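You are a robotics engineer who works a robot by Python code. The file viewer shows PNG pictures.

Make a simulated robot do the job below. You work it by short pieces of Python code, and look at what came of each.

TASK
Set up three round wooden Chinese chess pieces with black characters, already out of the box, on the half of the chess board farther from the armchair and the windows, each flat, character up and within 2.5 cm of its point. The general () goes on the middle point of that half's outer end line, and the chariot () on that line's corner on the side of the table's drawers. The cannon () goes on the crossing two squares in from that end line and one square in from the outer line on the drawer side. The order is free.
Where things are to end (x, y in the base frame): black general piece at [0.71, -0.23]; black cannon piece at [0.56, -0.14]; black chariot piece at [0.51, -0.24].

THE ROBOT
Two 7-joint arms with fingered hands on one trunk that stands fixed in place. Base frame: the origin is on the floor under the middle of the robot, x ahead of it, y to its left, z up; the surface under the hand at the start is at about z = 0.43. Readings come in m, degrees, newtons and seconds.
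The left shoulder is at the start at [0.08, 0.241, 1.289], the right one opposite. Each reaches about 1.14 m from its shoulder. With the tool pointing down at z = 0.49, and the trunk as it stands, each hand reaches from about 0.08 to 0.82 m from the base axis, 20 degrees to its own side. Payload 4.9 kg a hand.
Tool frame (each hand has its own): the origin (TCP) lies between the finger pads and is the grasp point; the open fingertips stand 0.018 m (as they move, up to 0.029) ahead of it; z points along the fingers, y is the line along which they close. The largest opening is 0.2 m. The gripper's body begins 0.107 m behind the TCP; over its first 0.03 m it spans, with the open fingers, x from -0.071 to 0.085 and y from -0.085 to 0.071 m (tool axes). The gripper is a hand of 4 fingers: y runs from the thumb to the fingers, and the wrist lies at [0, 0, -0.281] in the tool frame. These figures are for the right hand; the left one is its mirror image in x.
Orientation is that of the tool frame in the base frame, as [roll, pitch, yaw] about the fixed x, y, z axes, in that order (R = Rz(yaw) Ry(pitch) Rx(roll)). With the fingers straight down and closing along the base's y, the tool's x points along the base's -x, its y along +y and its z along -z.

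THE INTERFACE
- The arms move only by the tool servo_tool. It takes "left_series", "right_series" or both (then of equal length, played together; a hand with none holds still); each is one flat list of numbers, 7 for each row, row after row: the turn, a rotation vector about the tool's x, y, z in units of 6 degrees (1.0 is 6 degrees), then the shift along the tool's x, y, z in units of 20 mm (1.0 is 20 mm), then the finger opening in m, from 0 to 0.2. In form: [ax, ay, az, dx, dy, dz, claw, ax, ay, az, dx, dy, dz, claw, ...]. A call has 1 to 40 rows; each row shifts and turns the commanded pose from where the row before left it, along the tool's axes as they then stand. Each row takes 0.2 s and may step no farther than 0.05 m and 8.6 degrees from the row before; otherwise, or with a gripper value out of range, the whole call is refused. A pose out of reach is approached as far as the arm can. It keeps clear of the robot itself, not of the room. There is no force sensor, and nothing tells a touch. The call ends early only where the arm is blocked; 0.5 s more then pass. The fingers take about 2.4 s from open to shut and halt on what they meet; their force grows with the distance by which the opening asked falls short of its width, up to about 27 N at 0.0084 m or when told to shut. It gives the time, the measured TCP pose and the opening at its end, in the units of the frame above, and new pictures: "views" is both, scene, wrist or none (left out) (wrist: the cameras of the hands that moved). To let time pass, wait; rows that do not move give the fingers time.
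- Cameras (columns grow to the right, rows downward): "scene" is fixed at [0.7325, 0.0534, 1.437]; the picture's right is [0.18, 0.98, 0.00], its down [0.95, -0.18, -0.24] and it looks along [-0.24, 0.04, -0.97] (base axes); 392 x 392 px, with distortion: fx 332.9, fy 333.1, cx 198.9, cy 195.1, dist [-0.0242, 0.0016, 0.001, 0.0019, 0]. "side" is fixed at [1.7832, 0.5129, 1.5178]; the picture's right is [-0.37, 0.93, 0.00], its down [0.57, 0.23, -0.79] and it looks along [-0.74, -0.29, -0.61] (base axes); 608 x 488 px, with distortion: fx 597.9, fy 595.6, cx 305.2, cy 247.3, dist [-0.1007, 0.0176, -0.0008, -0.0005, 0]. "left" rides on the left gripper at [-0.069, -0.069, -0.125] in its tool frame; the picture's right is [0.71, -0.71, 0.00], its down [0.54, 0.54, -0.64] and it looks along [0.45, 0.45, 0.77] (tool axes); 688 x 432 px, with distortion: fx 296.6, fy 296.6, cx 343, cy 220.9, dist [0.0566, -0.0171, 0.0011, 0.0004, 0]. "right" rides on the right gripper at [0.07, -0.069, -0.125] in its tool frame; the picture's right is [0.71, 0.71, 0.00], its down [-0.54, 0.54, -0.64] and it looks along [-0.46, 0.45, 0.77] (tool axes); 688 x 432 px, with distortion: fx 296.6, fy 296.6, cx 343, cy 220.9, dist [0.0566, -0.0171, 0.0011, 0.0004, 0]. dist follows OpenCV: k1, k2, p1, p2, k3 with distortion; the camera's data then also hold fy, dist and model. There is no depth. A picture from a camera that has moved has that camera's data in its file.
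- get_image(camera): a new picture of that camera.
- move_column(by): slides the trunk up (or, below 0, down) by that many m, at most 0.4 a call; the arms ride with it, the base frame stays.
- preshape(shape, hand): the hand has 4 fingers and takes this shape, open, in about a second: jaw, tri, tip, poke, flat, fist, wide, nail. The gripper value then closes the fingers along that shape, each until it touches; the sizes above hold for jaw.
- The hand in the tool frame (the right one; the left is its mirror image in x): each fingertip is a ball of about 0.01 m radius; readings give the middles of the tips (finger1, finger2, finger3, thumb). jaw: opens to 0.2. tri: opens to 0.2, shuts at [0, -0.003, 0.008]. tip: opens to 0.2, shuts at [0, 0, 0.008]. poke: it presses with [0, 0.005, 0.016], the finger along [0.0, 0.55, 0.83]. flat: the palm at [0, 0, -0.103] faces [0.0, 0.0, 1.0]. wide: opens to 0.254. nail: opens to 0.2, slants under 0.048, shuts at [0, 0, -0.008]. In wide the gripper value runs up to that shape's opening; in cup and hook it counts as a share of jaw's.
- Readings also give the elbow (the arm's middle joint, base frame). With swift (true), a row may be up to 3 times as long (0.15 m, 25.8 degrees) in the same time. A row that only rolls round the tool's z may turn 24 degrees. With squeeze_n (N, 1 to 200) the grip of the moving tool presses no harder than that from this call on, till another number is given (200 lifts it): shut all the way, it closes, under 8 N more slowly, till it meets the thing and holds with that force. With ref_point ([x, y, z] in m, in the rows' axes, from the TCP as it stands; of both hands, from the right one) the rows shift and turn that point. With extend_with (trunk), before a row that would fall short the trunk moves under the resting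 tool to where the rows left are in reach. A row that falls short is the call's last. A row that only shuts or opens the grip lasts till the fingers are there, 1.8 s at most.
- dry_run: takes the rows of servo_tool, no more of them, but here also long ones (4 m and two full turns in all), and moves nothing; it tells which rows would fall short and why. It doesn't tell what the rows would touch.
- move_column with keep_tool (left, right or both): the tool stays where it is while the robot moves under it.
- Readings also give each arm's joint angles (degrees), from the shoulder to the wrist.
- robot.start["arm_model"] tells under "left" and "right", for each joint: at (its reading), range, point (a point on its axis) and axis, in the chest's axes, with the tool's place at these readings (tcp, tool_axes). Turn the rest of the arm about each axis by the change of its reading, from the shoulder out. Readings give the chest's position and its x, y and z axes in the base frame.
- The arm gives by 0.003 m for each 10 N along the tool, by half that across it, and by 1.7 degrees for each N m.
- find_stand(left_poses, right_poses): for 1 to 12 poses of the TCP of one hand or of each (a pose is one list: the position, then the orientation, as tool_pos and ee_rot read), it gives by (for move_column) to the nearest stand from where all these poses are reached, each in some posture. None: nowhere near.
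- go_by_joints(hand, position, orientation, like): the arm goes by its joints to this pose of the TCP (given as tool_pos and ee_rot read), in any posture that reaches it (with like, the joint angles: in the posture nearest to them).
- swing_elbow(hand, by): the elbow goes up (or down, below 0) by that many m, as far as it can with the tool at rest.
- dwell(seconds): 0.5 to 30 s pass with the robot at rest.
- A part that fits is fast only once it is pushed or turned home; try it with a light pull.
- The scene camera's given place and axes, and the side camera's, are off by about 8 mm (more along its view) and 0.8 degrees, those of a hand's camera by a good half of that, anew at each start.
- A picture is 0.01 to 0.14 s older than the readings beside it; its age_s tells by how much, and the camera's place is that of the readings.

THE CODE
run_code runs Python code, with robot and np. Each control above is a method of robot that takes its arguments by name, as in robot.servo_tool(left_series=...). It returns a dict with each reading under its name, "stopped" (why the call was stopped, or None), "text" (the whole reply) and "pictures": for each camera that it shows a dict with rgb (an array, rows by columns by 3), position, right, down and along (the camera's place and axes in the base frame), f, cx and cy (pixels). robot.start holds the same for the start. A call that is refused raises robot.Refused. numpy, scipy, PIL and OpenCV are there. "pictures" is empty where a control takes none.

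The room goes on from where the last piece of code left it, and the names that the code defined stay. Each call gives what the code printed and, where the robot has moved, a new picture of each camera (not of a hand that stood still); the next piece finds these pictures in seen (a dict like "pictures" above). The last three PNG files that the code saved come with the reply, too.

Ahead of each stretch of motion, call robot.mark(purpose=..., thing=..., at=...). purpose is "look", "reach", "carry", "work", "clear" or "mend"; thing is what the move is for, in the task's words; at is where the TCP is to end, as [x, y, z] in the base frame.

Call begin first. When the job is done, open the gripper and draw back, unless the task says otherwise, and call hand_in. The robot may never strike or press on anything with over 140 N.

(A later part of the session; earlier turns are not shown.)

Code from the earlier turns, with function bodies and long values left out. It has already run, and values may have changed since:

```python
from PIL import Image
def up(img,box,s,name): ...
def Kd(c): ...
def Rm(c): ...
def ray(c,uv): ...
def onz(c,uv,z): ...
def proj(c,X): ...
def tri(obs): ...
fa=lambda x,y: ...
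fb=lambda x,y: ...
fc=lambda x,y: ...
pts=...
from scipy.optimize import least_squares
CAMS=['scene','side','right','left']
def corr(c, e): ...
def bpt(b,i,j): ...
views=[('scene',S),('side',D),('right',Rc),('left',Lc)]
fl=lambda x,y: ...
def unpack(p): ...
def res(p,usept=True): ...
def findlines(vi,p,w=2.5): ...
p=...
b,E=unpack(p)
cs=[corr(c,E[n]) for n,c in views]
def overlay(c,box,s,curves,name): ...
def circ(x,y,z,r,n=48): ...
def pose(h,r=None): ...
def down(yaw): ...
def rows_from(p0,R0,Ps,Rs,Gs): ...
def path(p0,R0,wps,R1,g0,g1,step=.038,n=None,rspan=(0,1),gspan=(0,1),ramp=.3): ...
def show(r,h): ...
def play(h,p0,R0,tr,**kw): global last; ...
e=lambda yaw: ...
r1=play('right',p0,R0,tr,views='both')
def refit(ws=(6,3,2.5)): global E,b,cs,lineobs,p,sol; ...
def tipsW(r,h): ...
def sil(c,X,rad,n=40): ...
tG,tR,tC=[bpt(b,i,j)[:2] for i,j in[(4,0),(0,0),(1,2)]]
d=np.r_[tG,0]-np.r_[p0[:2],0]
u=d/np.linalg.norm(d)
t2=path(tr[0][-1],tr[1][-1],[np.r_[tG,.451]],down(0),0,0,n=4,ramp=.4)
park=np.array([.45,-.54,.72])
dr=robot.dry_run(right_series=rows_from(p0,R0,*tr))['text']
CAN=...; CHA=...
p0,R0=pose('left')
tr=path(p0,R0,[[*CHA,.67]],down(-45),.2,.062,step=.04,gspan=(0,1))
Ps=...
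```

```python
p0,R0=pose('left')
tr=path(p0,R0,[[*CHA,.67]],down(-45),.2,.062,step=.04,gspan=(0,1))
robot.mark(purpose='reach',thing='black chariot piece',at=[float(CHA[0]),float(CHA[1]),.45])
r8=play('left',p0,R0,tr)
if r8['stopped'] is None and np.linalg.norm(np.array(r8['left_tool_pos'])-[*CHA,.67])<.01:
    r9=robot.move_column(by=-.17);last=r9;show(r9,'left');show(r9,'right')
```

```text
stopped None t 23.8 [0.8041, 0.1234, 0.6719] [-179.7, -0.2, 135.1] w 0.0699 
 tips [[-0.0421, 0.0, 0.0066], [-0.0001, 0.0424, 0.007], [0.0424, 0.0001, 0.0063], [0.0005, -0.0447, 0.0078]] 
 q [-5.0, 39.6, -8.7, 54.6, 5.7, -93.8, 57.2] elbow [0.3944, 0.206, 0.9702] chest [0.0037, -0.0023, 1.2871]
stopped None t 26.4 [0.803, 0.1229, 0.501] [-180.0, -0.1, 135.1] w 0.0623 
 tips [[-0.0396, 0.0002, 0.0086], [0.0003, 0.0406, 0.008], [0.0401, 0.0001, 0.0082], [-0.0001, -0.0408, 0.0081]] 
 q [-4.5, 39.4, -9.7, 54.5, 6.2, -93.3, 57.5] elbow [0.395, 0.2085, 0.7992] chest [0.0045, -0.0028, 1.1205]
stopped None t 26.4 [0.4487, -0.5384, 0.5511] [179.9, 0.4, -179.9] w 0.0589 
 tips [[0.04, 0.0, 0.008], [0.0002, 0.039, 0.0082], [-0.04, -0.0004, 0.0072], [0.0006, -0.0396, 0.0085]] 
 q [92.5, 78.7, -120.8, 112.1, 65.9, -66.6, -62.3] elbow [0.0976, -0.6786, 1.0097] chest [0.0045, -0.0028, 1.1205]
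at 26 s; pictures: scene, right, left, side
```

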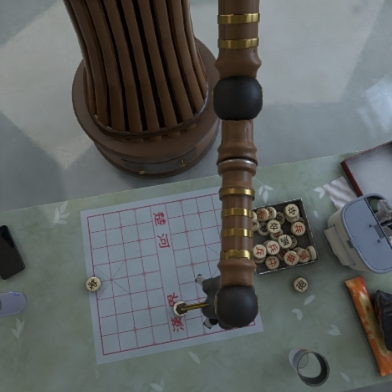

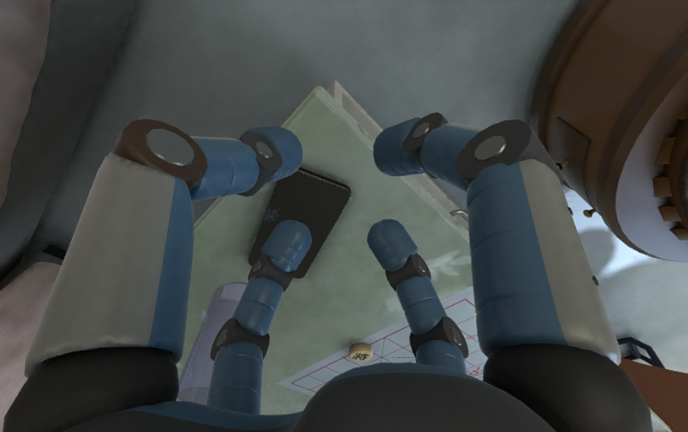

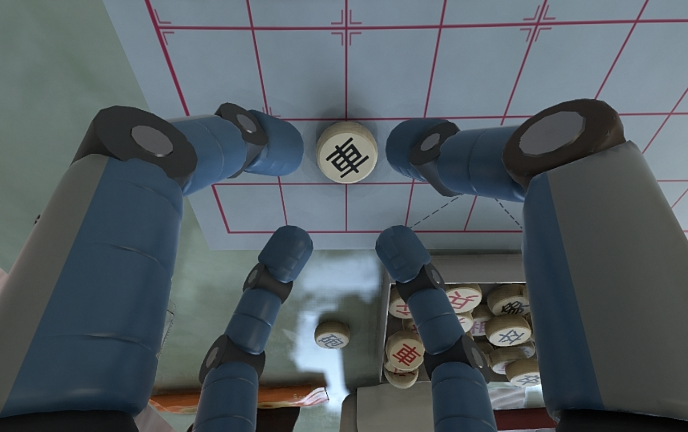

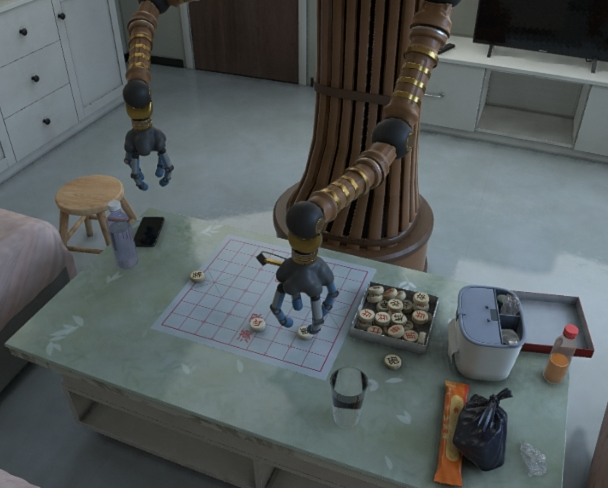

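```python
views.append(('left',seen['left']));refit((7,3,2.5))
c=cs[-1];iL=len(views)-1
X=onz(c,(347,157),b[2]+.0135);print(X)
print(tri([(c,(347,157)),(cs[0],pts['char'][0][1]),(cs[1],pts['char'][1][1]),(cs[2],pts['char'][2][1])]))
overlay(c,(235,95,455,295),5,[(sil(c,Y,.01),'yellow') for Y in tipsW(r9,'left')]+[(circ(*X,.018),'red'),(circ(X[0],X[1],b[2]+.003,.0203),'lime')],'a.png')
up(c['rgb'],(300,305,400,365),10,'b.png')
```

```text
[ 0.7045 -0.0142  0.4302  0.0083  0.0494  0.0481] 26.911689365388405 [267, 248, 225, 12, 105, 72, 72, 56]
scene [5.9 3.8 1.7] [-0.44  0.78 -0.29]
side [-0.9  2.8 -0.8] [0.11 0.28 0.19]
right [ 7.2  2.2 -3.4] [-0.33 -0.19  0.49]
left [-1.7  0.3 13.1] [ 0.07 -0.05 -0.  ]
[np.float64(0.11), np.float64(0.09), np.float64(0.08), np.float64(0.15), np.float64(0.09), np.float64(0.09), np.float64(0.09), np.float64(0.13)]
sd [0.00129355 0.00133648 0.00246983]
[0.80144417 0.12636394 0.44374799]
(array([0.80165379, 0.12742494, 0.44295859]), [array([-0.4,  0.9]), array([ 0.1, -0.1]), array([-0.1, -0.1]), array([-0.1, -0.3])])
at 26 s; pictures: a.png, b.png
```

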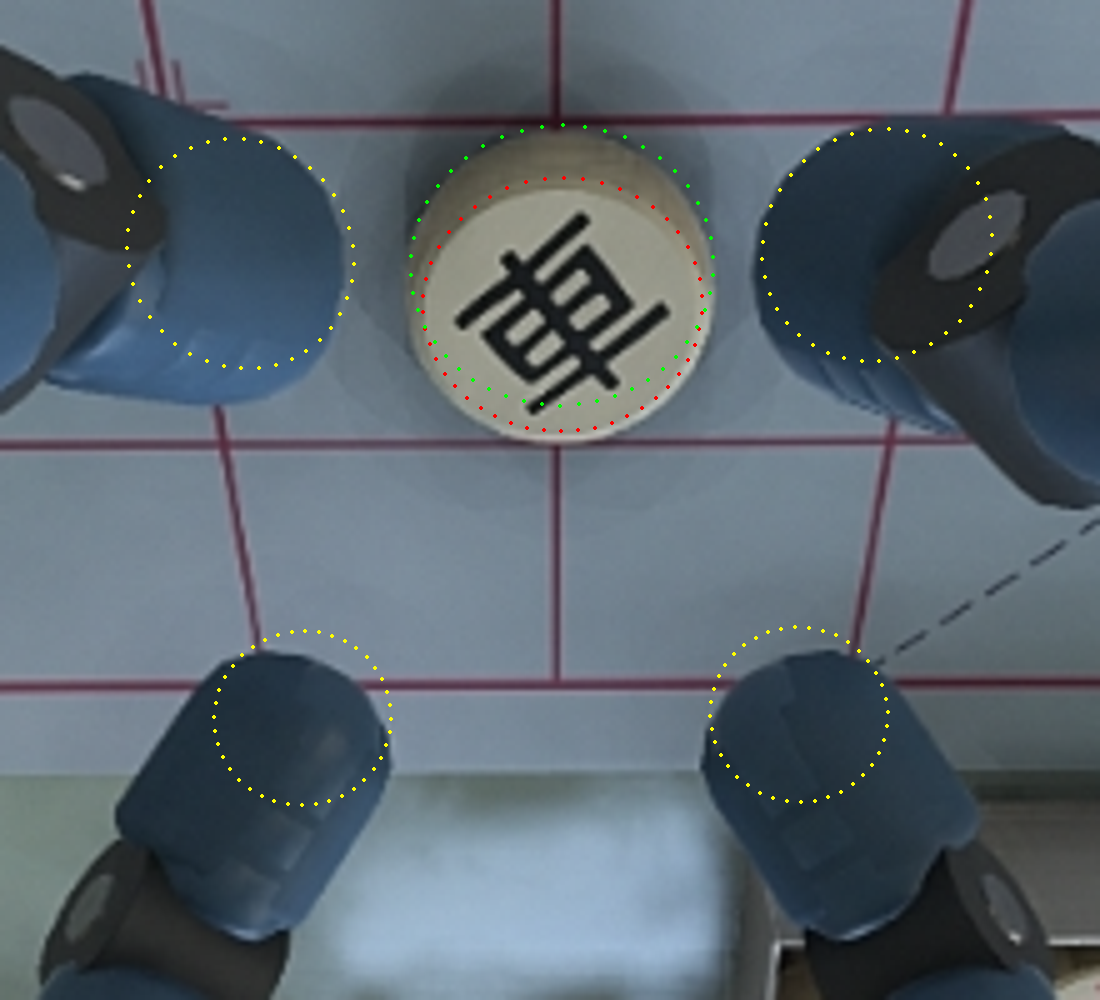

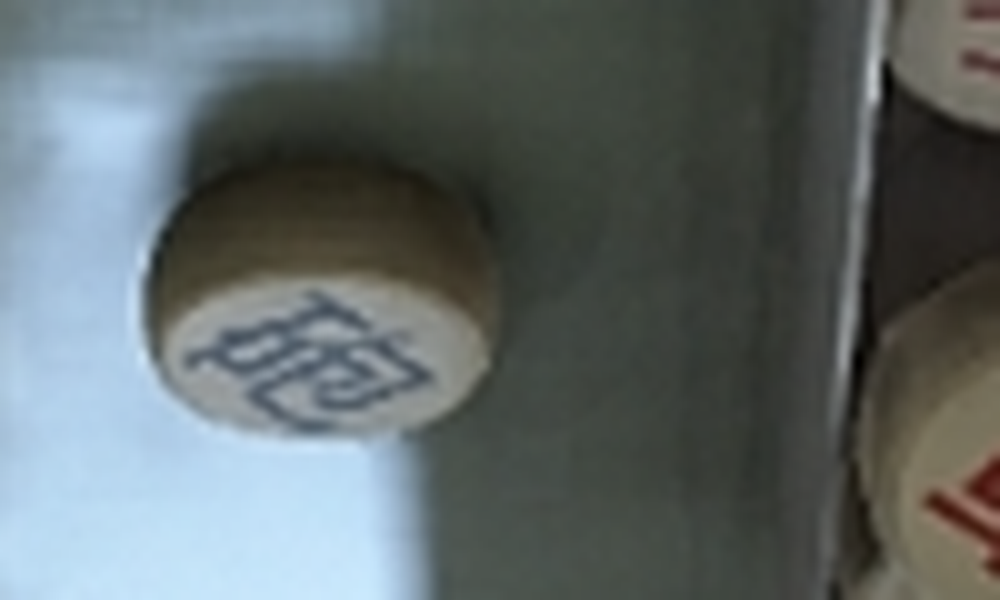

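```python
def grid_up(img,box,s,name,gam=.7):
    im=Image.fromarray((255*(img/255.)**gam).astype(np.uint8)).crop(box); im=im.resize((im.width*s,im.height*s),Image.BICUBIC); im.save(name)
grid_up(views[4][1]['rgb'],(100,90,580,400),3,'a.png')
grid_up(views[iL][1]['rgb'],(100,90,580,400),3,'b.png')
```

```text
at 26 s; pictures: a.png, b.png
```

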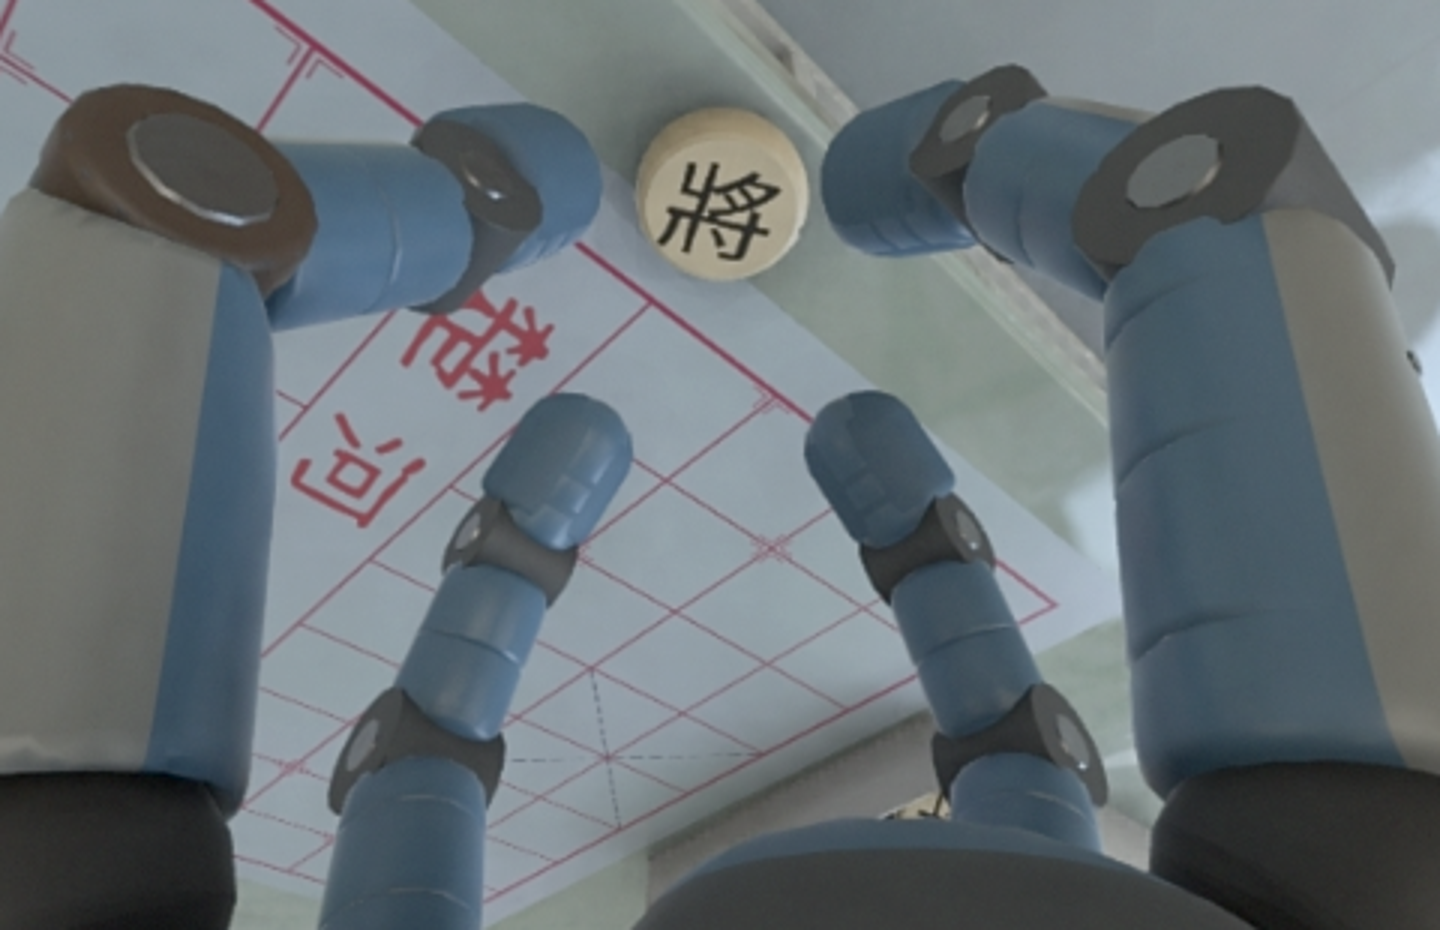

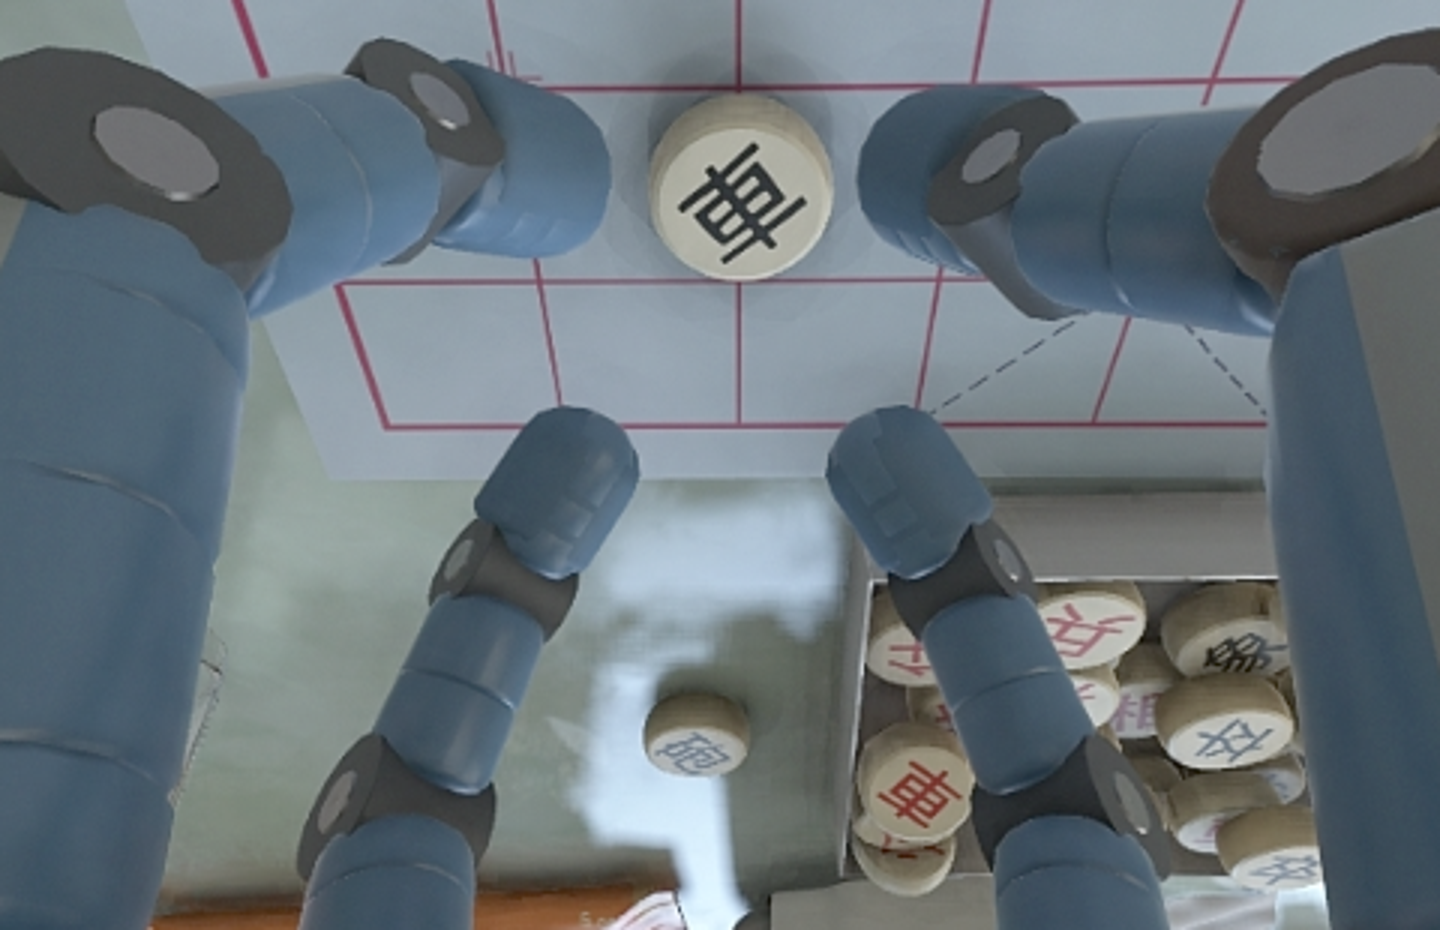

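```python
f3=lambda x,y:np.array([100+(x+.5)/3-.5,90+(y+.5)/3-.5])
FE={'right':(4,r1,1,[[(966,119),(1173,170)],[(966,531),(1070,741)],[(469,532),(364,743)]],[(0,(822,180)),(1,(806,445)),(2,(633,445)),(3,(601,180))]),
    'left':(iL,r9,-1,[[(440,100),(156,152)],[(459,560),(337,800)],[(1008,561),(1131,800)]],[(0,(610,175)),(1,(639,470)),(2,(827,470)),(3,(859,170))])}
def fres(g,E):
    r=[]
    for h,(vi,rr,m,discs,edges) in FE.items():
        c=corr(views[vi][1],E[h]);p0,R0=pose(h,rr)
        for j in range(2):
            rho,w,z=g[3*j:3*j+3]
            for k,X in enumerate([(rho,-w,z),(w,rho,z),(-rho,-w,z)]):
                r+=list((proj(c,p0+R0.apply([m*X[0],X[1],X[2]]))[0]-f3(*discs[k][j]))/.7)
        T=np.array([[m*.0402,0,.008],[0,.0402,.008],[-m*.0402,0,.008],[0,-.0402,.008]])
        for k,uv in edges:
            X=p0+R0.apply(T[k])-c['position'];v=ray(c,f3(*uv));r.append((np.linalg.norm(X-v*(X@v))-g[6])/.0006)
    r.append((g[6]-.0103)/.0005)
    return np.array(r)
g=np.array([.05,.012,-.008,.07,.014,-.045,.0103])
def big(x): return np.r_[res(x[7:]),fres(x[:7],unpack(x[7:])[1])]
s2=least_squares(big,np.r_[g,p],x_scale=.01,loss='soft_l1');g=s2.x[:7];p=s2.x[7:]
b,E=unpack(p);print(g.round(4),b.round(4),s2.cost,fres(g,E).round(1))
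for n in CAMS: print(n,(E[n][:3]*1000).round(1),np.degrees(E[n][3:]).round(2))
print((p[30:].reshape(-1,6)*1000).round(1))
cs=[corr(corr(c,E[n]),p[30+6*k:36+6*k]) if n in('left','right') else corr(c,E[n]) for k,(n,c) in enumerate(views)]
extra=[lambda b,E,cs:fres(g,E)]
for c in (cs[iL],corr(views[iL][1],E['left'])):
    print('chariot',onz(c,(347,157),b[2]+.0135),'cannon',onz(c,f3(697,752),b[2]+.0135))
print('general before',onz(cs[4],(341,159),b[2]+.0135))
print(tri([(cs[iL],f3(697,752)),(cs[0],pts['can'][0][1]),(cs[1],pts['can'][1][1])]))
print(bpt(b,[4,0,1],[0,0,2]))
```

```text
[ 0.0596  0.01   -0.0109  0.0744  0.0107 -0.0488  0.0102] [ 0.7055 -0.0176  0.4285  0.01    0.0495  0.0482] 34.84297186882705 [ 0.1 -0.1  0.4 -0.5 -0.6  0.3  0.1 -0.  -0.1 -0.4 -0.7  0.4  0.1 -0.5
  0.7 -0.4 -0.2  0.5 -0.  -0.  -0.3 -0.4  0.3 -0.3  0.4  0.3 -0.6  0.5
 -0.5  0.5  0.5 -0.4 -0.1]
scene [4.5 4.6 2.5] [-0.49  0.66 -0.36]
side [-1.5  3.2 -1. ] [0.09 0.18 0.14]
right [ 3.4 -0.5 -3.8] [-0.33 -0.13  0.42]
left [-1.8 -2.9 12.7] [0.09 0.08 0.  ]
[[ 0.  -0.   0.  -0.  -0.  -0. ]
 [-0.   0.   0.  -0.  -0.   0. ]
 [-0.1  0.3  0.4 -0.6 -0.4 -0.2]
 [ 0.7  0.1 -0.  -0.4  1.6  1.1]
 [ 0.7 -1.1 -0.   0.2  0.2  2.3]
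 [ 0.3 -0.1 -0.4  0.6  0.9 -0.5]
 [-0.1  1.2  0.3 -0.6  0.2 -0.2]
 [-1.2 -0.3 -0.3  0.7 -0.9 -1.4]]
chariot [0.80230692 0.12324163 0.44204435] cannon [0.81675034 0.35495957 0.44204435]
chariot [0.80090178 0.12374655 0.44204435] cannon [0.81546168 0.35571474 0.44204435]
general before [ 0.46881363 -0.0063087   0.44204435]
(array([0.81684656, 0.35426274, 0.44250493]), [array([-0.1,  0.1]), array([-0. , -0.1]), array([-0.,  0.])])
[[ 0.70765553 -0.23445831  0.42854435]
 [ 0.50978114 -0.23643352  0.42854435]
 [ 0.55828772 -0.1395664   0.42854435]]
at 26 s; pictures: none, as the robot has not moved
```

```python
CHA=np.array([.8020,.1233]);CAN=np.array([.8165,.3547])
tG,tR,tC=[bpt(b,i,j)[:2] for i,j in[(4,0),(0,0),(1,2)]]
p0,R0=pose('left')
tr=path(p0,R0,[[*CHA,.4487]],down(-45),.062,.062,n=7,ramp=.45)
r10=play('left',p0,R0,tr,views='wrist')
up(r10['pictures']['left']['rgb'],(245,110,445,300),5,'a.png')
ok=r10['stopped'] is None and np.linalg.norm(np.array(r10['left_tool_pos'])-[*CHA,.4487])<.003
if ok:
    r11=robot.servo_tool(left_series=[0,0,0,0,0,0,0.0],squeeze_n=8,views='wrist');last=r11;show(r11,'left')
    up(r11['pictures']['left']['rgb'],(245,110,445,300),5,'b.png')
```

```text
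stopped None t 28.7 [0.8005, 0.1241, 0.4494] [-180.0, -0.1, 135.1] w 0.0623 
 tips [[-0.0396, 0.0002, 0.0086], [0.0003, 0.0406, 0.008], [0.0401, 0.0001, 0.0082], [-0.0001, -0.0408, 0.0081]] 
 q [-5.1, 40.1, -9.4, 46.1, 6.1, -85.6, 57.0] elbow [0.401, 0.2057, 0.8052] chest [0.0046, -0.0028, 1.1204]
stopped None t 29.4 [0.8005, 0.124, 0.4495] [-180.0, -0.1, 135.1] w 0.0461 
 tips [[-0.0326, -0.0003, 0.0078], [0.0004, 0.033, 0.0076], [0.0331, 0.0004, 0.0074], [0.0, -0.0321, 0.0086]] 
 q [-5.2, 40.1, -9.4, 46.1, 6.1, -85.6, 57.0] elbow [0.401, 0.2057, 0.8052] chest [0.0046, -0.0028, 1.1204]
at 29 s; pictures: scene, left, side, a.png, b.png
```

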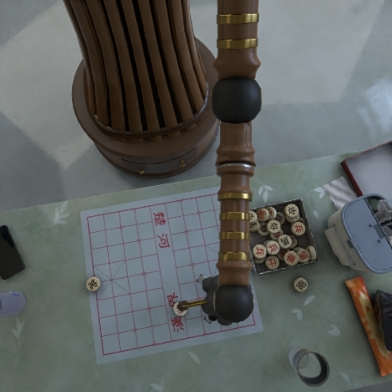

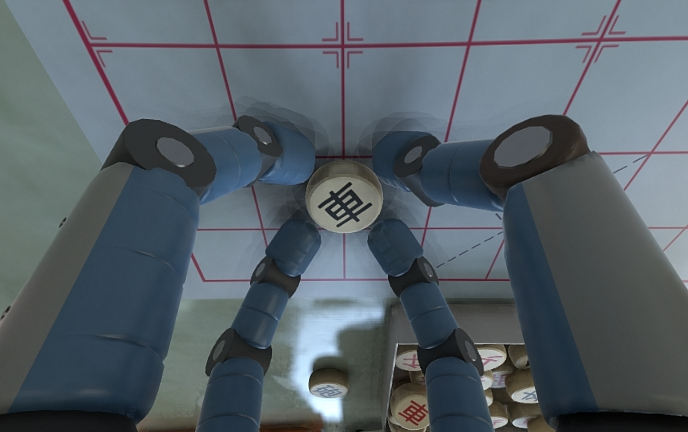

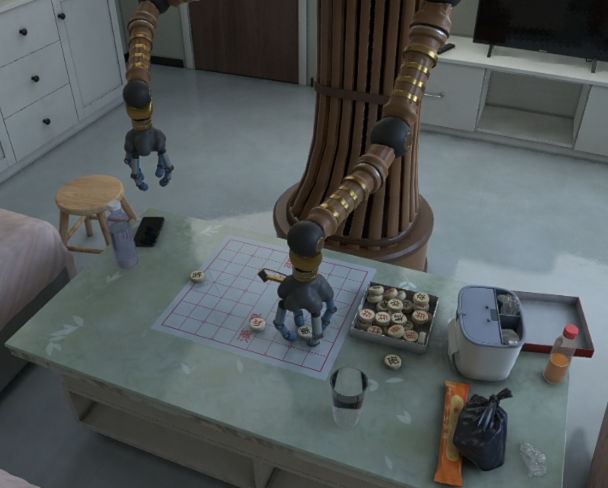

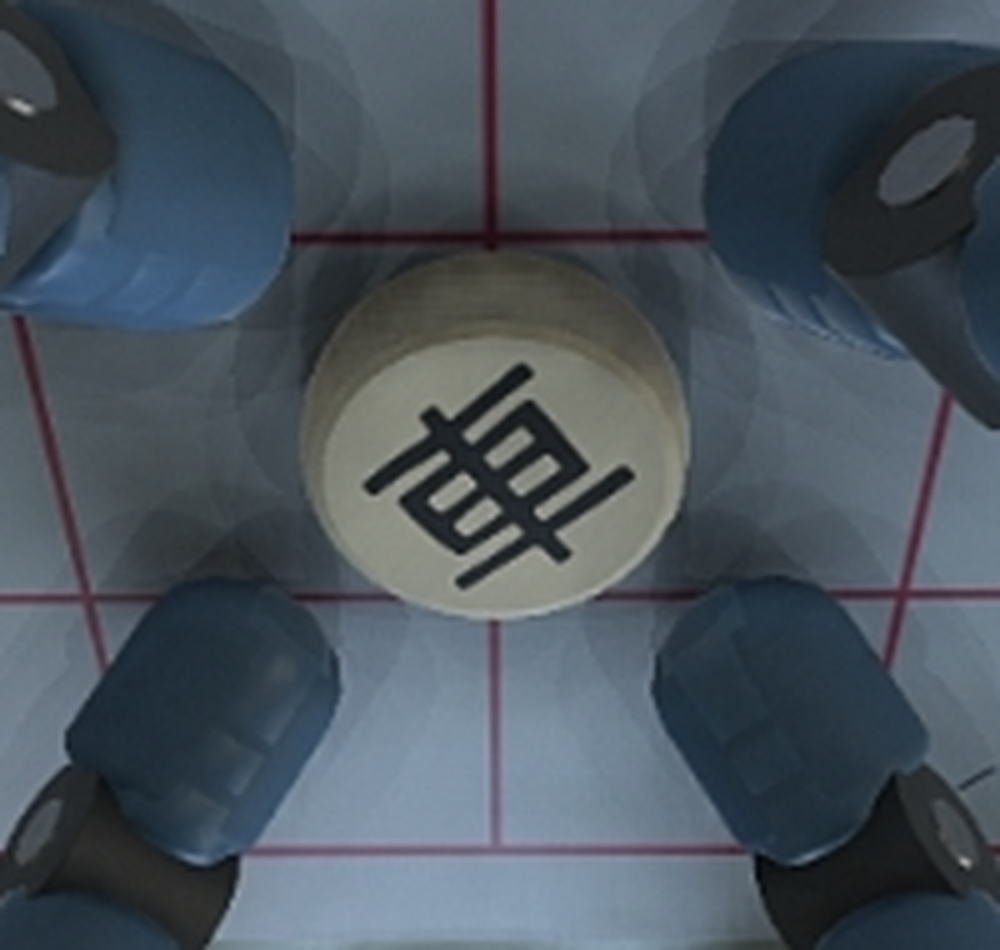

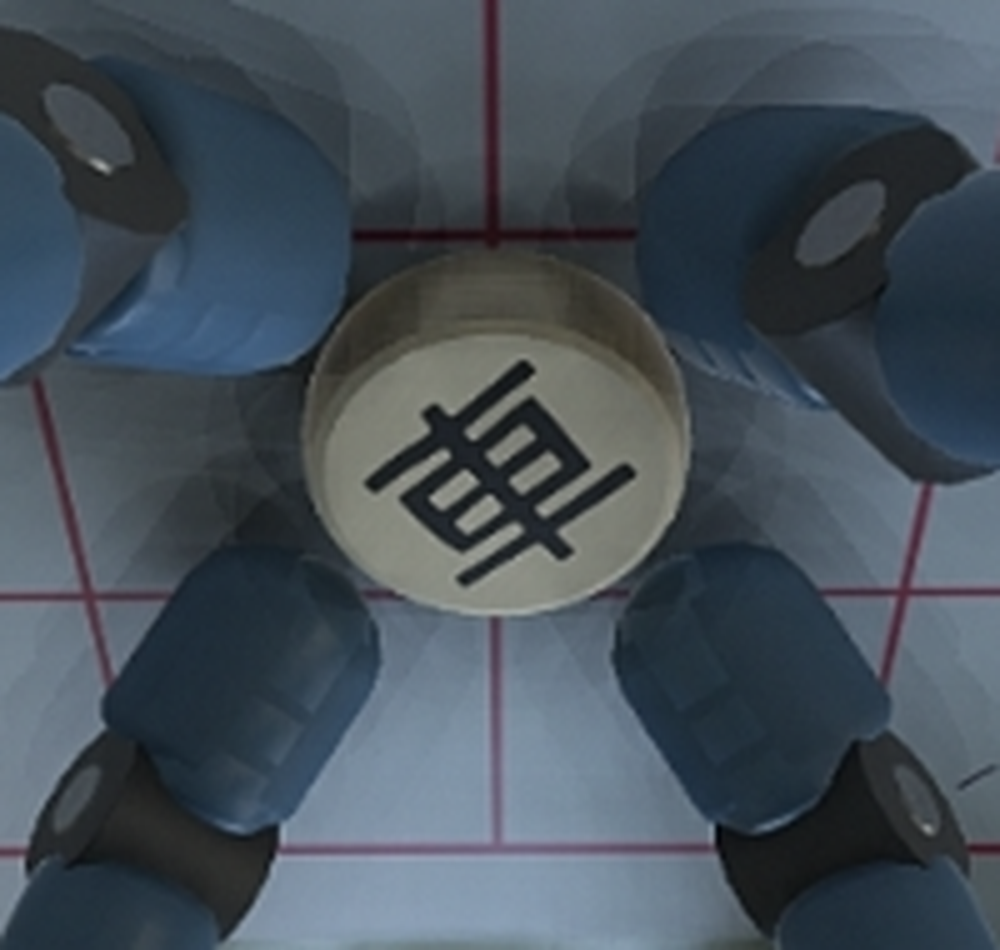

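```python
print(r11['text'])
r=robot.get_image(camera='left');print(r['text'])
up(r['pictures']['left']['rgb'],(245,110,445,300),5,'b.png')
up(seen['side']['rgb'],(265,290,345,360),12,'c.png')
```

```text
clock: 29.4
left_tool_pos: [0.8005, 0.124, 0.4495]
left_ee_rot: [-180.0, -0.1, 135.1]
left_grip_width: 0.0461
left_shape: jaw
left_fingertips: [[-0.0326, -0.0003, 0.0078], [0.0004, 0.033, 0.0076], [0.0331, 0.0004, 0.0074], [0.0, -0.0321, 0.0086]]
left_joint angles: [-5.2, 40.1, -9.4, 46.1, 6.1, -85.6, 57.0]
left_elbow: [0.401, 0.2057, 0.8052]
right_tool_pos: [0.4493, -0.5376, 0.55]
right_ee_rot: [179.9, 0.3, -179.9]
right_grip_width: 0.0589
right_shape: jaw
right_fingertips: [[0.04, 0.0, 0.008], [0.0002, 0.039, 0.0082], [-0.04, -0.0004, 0.0072], [0.0006, -0.0396, 0.0085]]
right_joint angles: [92.5, 78.6, -120.9, 112.1, 65.9, -66.5, -62.3]
right_elbow: [0.0976, -0.6786, 1.0097]
left joints allow a turn about the tool's z of: [240.0, -120.0]
trunk travel left (down, up): [-0.137, 0.703]
chest position: [0.0046, -0.0028, 1.1204]
chest axes: [[1.0, 0.0, -0.0038], [0.0, 1.0, 0.0022], [0.0038, -0.0022, 1.0]]
taken
at 30 s; pictures: b.png, c.png
```

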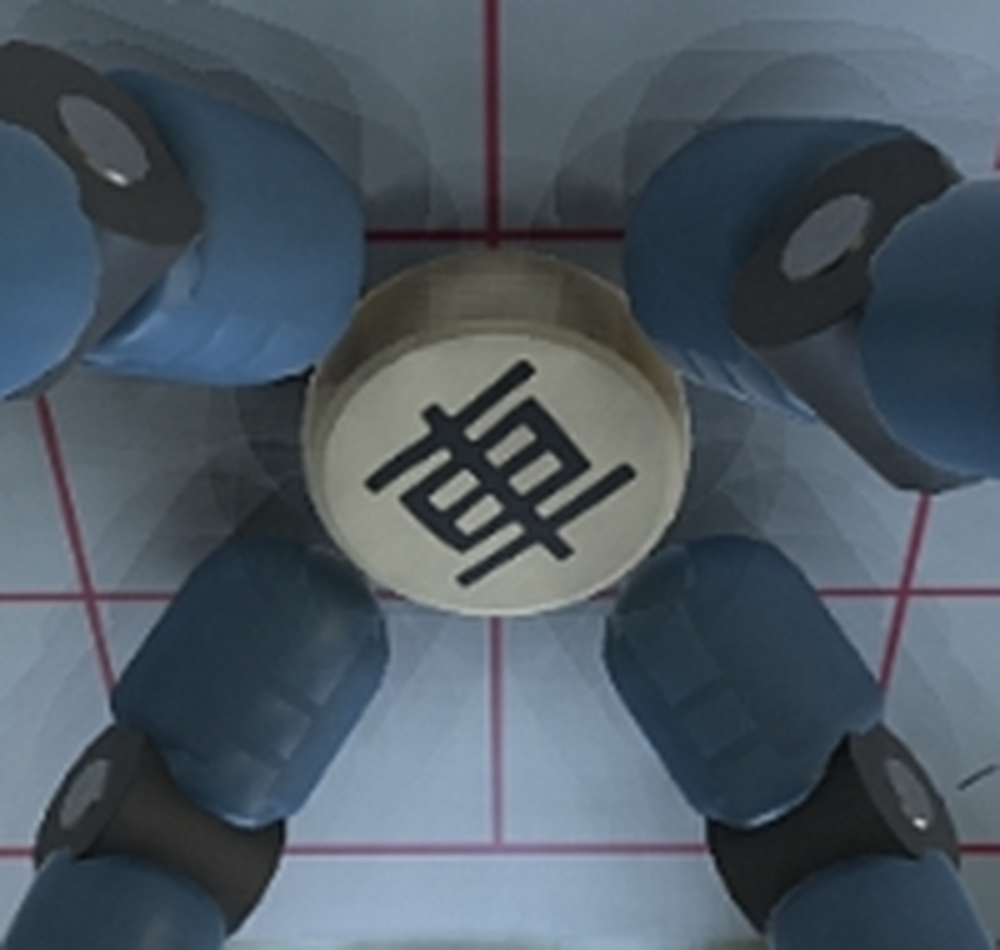

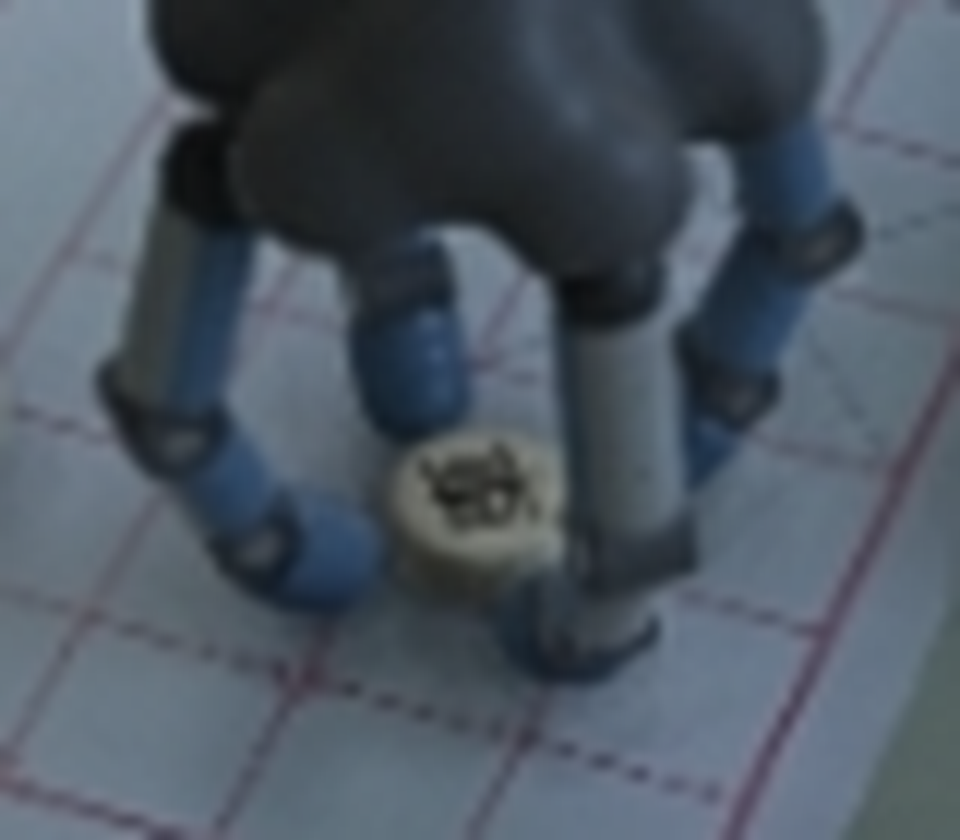

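```python
r11=robot.servo_tool(left_series=[0,0,0,0,0,0,0.0]*2,views='wrist');last=r11;show(r11,'left')
up(r11['pictures']['left']['rgb'],(245,110,445,300),5,'a.png')
if .029<r11['left_grip_width']<.040:
    robot.mark(purpose='carry',thing='black chariot piece',at=[float(tR[0]),float(tR[1]),.45])
    p0,R0=pose('left')
    tr=path(p0,R0,[[p0[0],p0[1],.478]],R0,0,0,n=4,ramp=.3)
    r12=play('left',p0,R0,tr,views='wrist')
    up(r12['pictures']['left']['rgb'],(245,110,445,300),5,'b.png')
```

```text
stopped None t 30.3 [0.8005, 0.1241, 0.4498] [-180.0, -0.1, 135.1] w 0.0334 
 tips [[-0.0282, 0.0001, 0.008], [-0.0009, 0.0281, 0.0081], [0.0265, 0.0007, 0.0077], [0.0004, -0.027, 0.008]] 
 q [-5.1, 40.1, -9.4, 46.2, 6.1, -85.6, 57.1] elbow [0.401, 0.2057, 0.8052] chest [0.0045, -0.0028, 1.1204]
stopped None t 31.4 [0.8003, 0.124, 0.4764] [-180.0, -0.1, 135.1] w 0.0331 
 tips [[-0.0282, 0.0001, 0.008], [-0.0009, 0.0281, 0.0081], [0.0265, 0.0007, 0.0077], [-0.0002, -0.0272, 0.0091]] 
 q [-4.9, 39.3, -9.3, 51.4, 5.9, -90.0, 57.3] elbow [0.3964, 0.209, 0.8037] chest [0.0046, -0.0028, 1.1204]
at 31 s; pictures: scene, left, side, a.png, b.png
```

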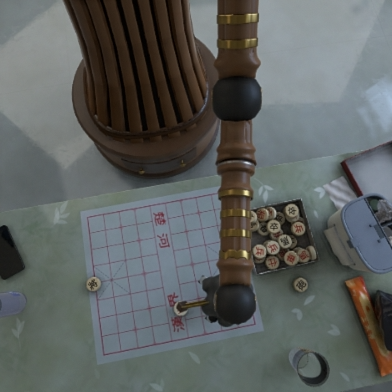

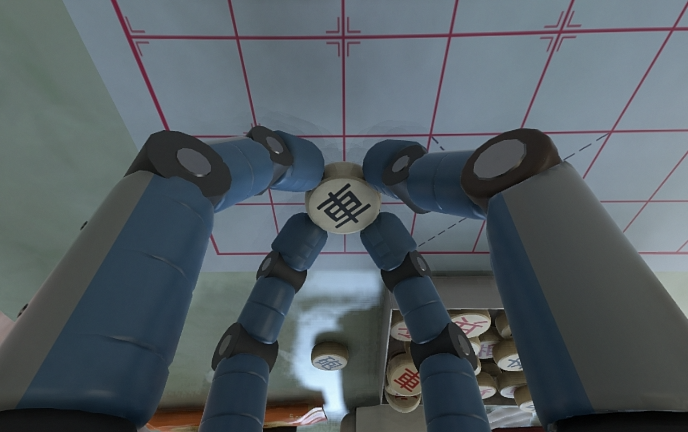

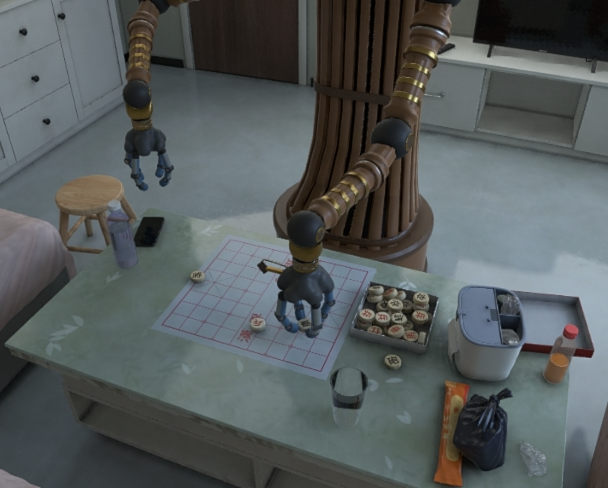

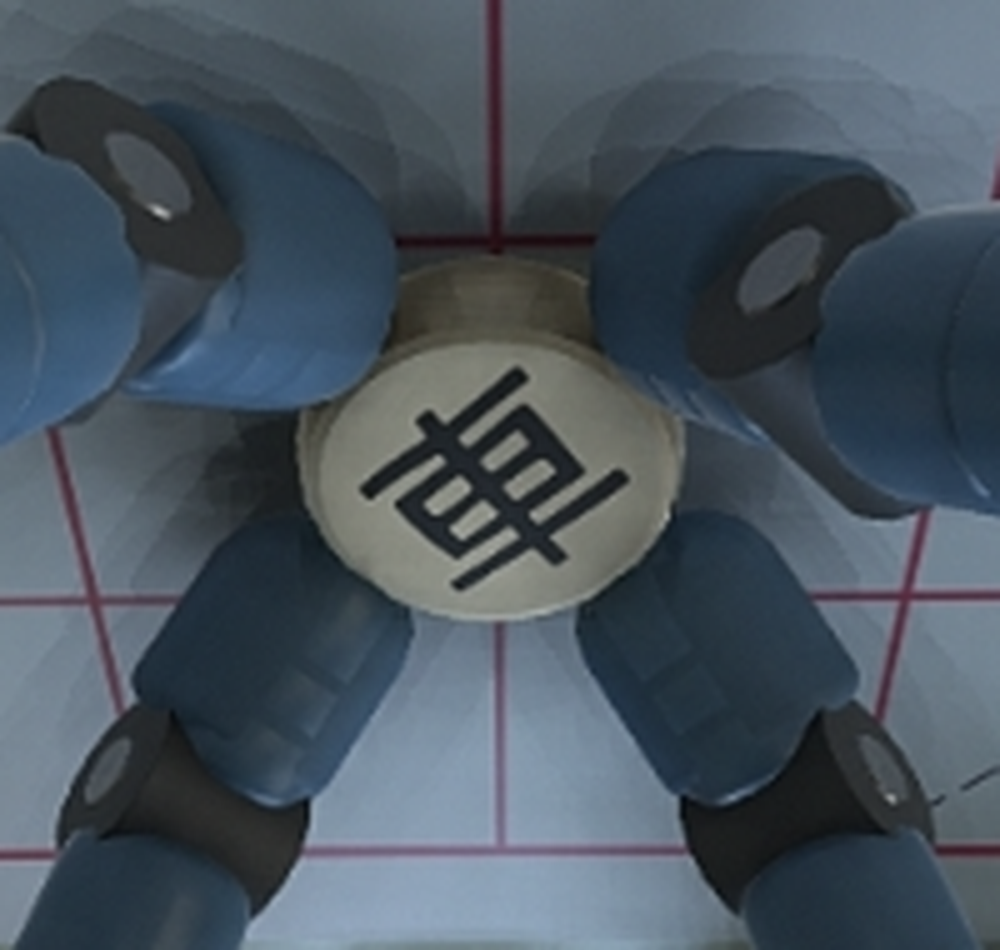

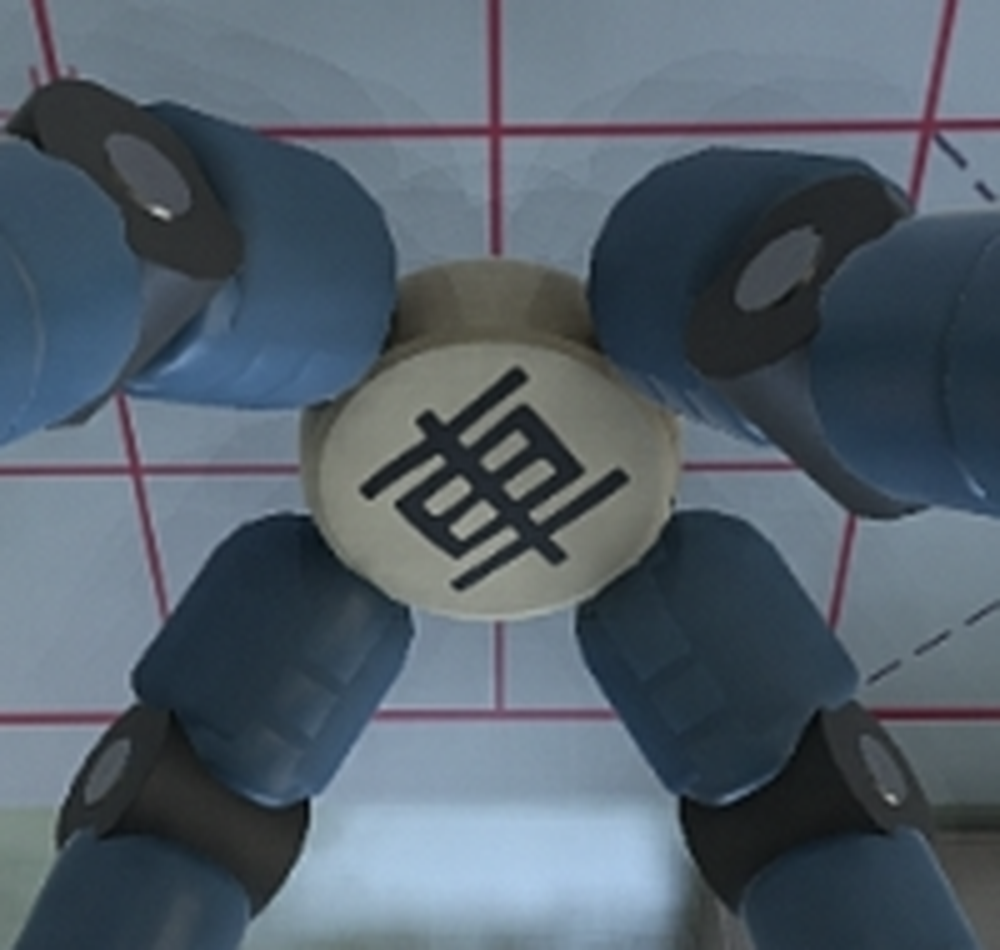

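```python
p0,R0=pose('left')
d=np.r_[tR,0]-np.r_[p0[:2],0];u=d/np.linalg.norm(d)
tr=path(p0,R0,[p0+u*.03+[0,0,.022],np.r_[(p0[:2]+tR)/2,.512],np.r_[tR,.495]-u*.025,np.r_[tR,.466]],down(-45),0,0,step=.036,ramp=.25)
dr=robot.dry_run(left_series=rows_from(p0,R0,*tr))['text'];print(len(tr[0]),dr)
if dr.startswith('every row'):
    r13=play('left',p0,R0,tr,views='wrist')
    if r13['stopped'] is None and r13['left_grip_width']>.029 and np.linalg.norm(np.array(r13['left_tool_pos'])-[*tR,.466])<.008:
        p0,R0=pose('left')
        r14=play('left',p0,R0,path(p0,R0,[np.r_[tR,.4497]],down(-45),0,0,n=4,ramp=.4))
```

```text
19 every row is in reach
left fingertips at the last pose, as now bent (base frame): [[0.53, -0.256, 0.459], [0.53, -0.216, 0.458], [0.491, -0.217, 0.459], [0.491, -0.255, 0.458]]
stopped None t 35.8 [0.5104, -0.2367, 0.4672] [-180.0, -0.1, 135.1] w 0.0331 
 tips [[-0.0282, 0.0001, 0.008], [-0.0009, 0.0281, 0.0081], [0.0265, 0.0007, 0.0077], [-0.0002, -0.0272, 0.0091]] 
 q [-38.1, 25.3, -15.1, 73.4, 6.4, -97.7, 97.8] elbow [0.2533, 0.092, 0.7337] chest [0.0047, -0.0042, 1.1206]
stopped None t 36.8 [0.5086, -0.2368, 0.4497] [-179.9, 0.3, 134.8] w 0.0331 
 tips [[-0.0282, 0.0001, 0.008], [-0.0009, 0.0281, 0.0081], [0.0265, 0.0007, 0.0077], [-0.0002, -0.0272, 0.0091]] 
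 q [-36.8, 25.2, -17.1, 71.9, 7.2, -95.4, 97.9] elbow [0.2555, 0.094, 0.7301] chest [0.003, -0.0029, 1.1185]
at 37 s; pictures: scene, left, side
```

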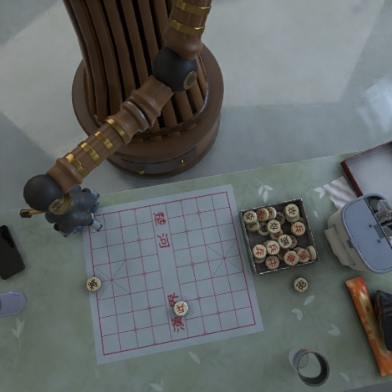

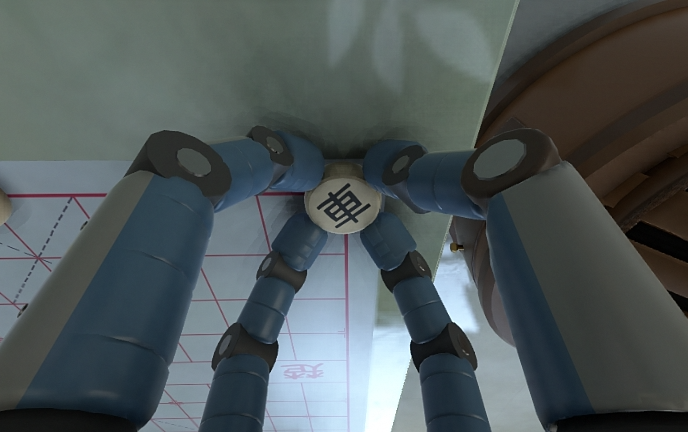

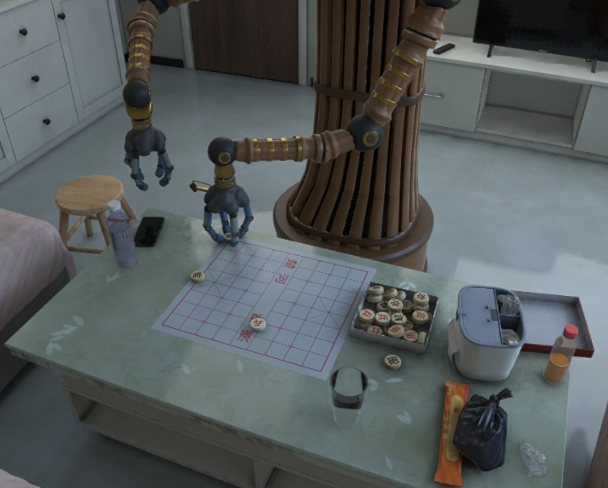

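```python
def toCannon():
    p0,R0=pose('left')
    t1=path(p0,R0,[p0+[0,0,.035],[.535,-.187,.515],[.64,.02,.55],[.765,.25,.553],[CAN[0]-.004,CAN[1]-.015,.535],[CAN[0]+.001,CAN[1],.505]],down(-43),.056,.055,step=.044,ramp=.2)
    return p0,R0,t1
p0,R0,tr=toCannon()
print(np.array(tr[0]).round(3))
dr=robot.dry_run(left_series=rows_from(p0,R0,*tr))['text'];print(len(tr[0]),dr)
if dr.startswith('every row'):
    robot.mark(purpose='clear',thing='black chariot piece',at=[float(p0[0]),float(p0[1]),.49])
    r=robot.servo_tool(left_series=[0,0,0,0,0,0,.056]);last=r;show(r,'left')
    if r['left_grip_width']>.049:
        robot.mark(purpose='reach',thing='black cannon piece',at=[float(CAN[0]),float(CAN[1]),.449])
        p0,R0,tr=toCannon()
        r15=play('left',p0,R0,tr)
```

```text
[[ 0.509 -0.237  0.456]
 [ 0.509 -0.237  0.473]
 [ 0.513 -0.229  0.497]
 [ 0.529 -0.199  0.511]
 [ 0.548 -0.162  0.522]
 [ 0.567 -0.124  0.532]
 [ 0.586 -0.086  0.539]
 [ 0.605 -0.048  0.545]
 [ 0.625 -0.009  0.549]
 [ 0.645  0.029  0.55 ]
 [ 0.665  0.067  0.551]
 [ 0.686  0.105  0.552]
 [ 0.707  0.143  0.552]
 [ 0.727  0.181  0.553]
 [ 0.748  0.219  0.553]
 [ 0.769  0.257  0.553]
 [ 0.79   0.294  0.549]
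 [ 0.807  0.326  0.541]
 [ 0.815  0.346  0.526]
 [ 0.817  0.353  0.511]
 [ 0.818  0.355  0.505]]
21 every row is in reach
left fingertips at the last pose, as now bent (base frame): [[0.839, 0.336, 0.498], [0.838, 0.376, 0.498], [0.799, 0.374, 0.498], [0.8, 0.336, 0.497]]
stopped None t 37.8 [0.5103, -0.2355, 0.4497] [-179.9, 0.3, 134.8] w 0.0557 
 tips [[-0.0379, 0.0001, 0.0078], [-0.0002, 0.0368, 0.008], [0.0384, 0.0, 0.0083], [0.0003, -0.0384, 0.0079]] 
 q [-36.7, 25.1, -17.1, 71.9, 7.3, -95.4, 97.8] elbow [0.2555, 0.094, 0.7301] chest [0.0031, -0.0029, 1.1184]
stopped None t 42.5 [0.8172, 0.3533, 0.5078] [180.0, 0.1, 136.9] w 0.0552 
 tips [[-0.0378, -0.0008, 0.0082], [0.0003, 0.0378, 0.0078], [0.0365, 0.0002, 0.0087], [0.0003, -0.0384, 0.0079]] 
 q [10.8, 41.8, -4.3, 50.8, 2.9, -92.3, 39.5] elbow [0.405, 0.2999, 0.8119] chest [0.005, -0.0023, 1.1186]
at 42 s; pictures: scene, left, side
```

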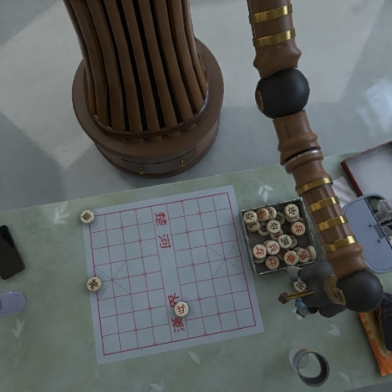

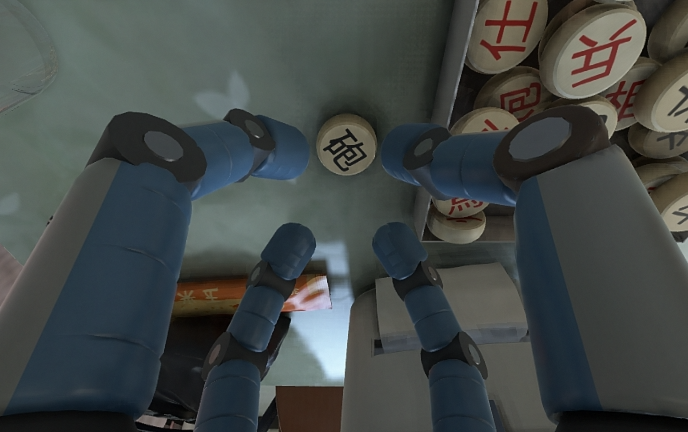

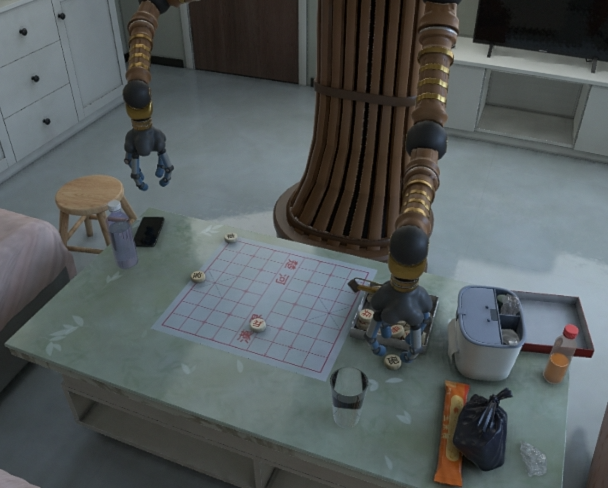

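```python
cc=corr(seen['left'],E['left']);print(seen['left']['position'],pose('left'))
X=onz(cc,(347,149),b[2]+.0135);print('cannon',X)
grid_up(cc['rgb'],(300,0,560,260),4,'a.png')
print('corner top',tri([(cc,(422,241)),(cs[iL],f3(843,885)),(cs[0],fa(1037,401)),(cs[1],fb(1146,541))]))
for uv in[(474,0),(455,80),(423,238)]: print('foot',onz(cc,uv,b[2]).round(4))
for uv in[(482,0),(460,90),(422,241)]: print('top',onz(cc,uv,.461).round(4))
overlay(cc,(300,0,560,260),4,[(circ(*X,.018),'red'),(circ(X[0],X[1],b[2]+.003,.0203),'lime')],'b.png')
```

```text
[0.8199 0.2568 0.6326] (array([0.8172, 0.3533, 0.5078]), Rotation.from_matrix(array([[-7.30161165e-01,  6.83273774e-01,  1.27437293e-03],
                            [ 6.83272733e-01,  7.30162277e-01, -1.19253710e-03],
                            [-1.74532837e-03,  1.22514845e-16, -9.99998477e-01]])))
cannon [0.81542389 0.35113737 0.44204435]
corner top (array([0.7576629, 0.4184135, 0.460908 ]), [array([-2. ,  4.2]), array([ 0.4, -2.2]), array([ 0.1, -0.4]), array([-0.9, -0.2])])
foot [0.7537 0.2739 0.4285]
foot [0.7524 0.3114 0.4285]
foot [0.7439 0.4409 0.4285]
top [0.7618 0.2719 0.461 ]
top [0.7602 0.3078 0.461 ]
top [0.7571 0.4139 0.461 ]
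at 42 s; pictures: a.png, b.png
```

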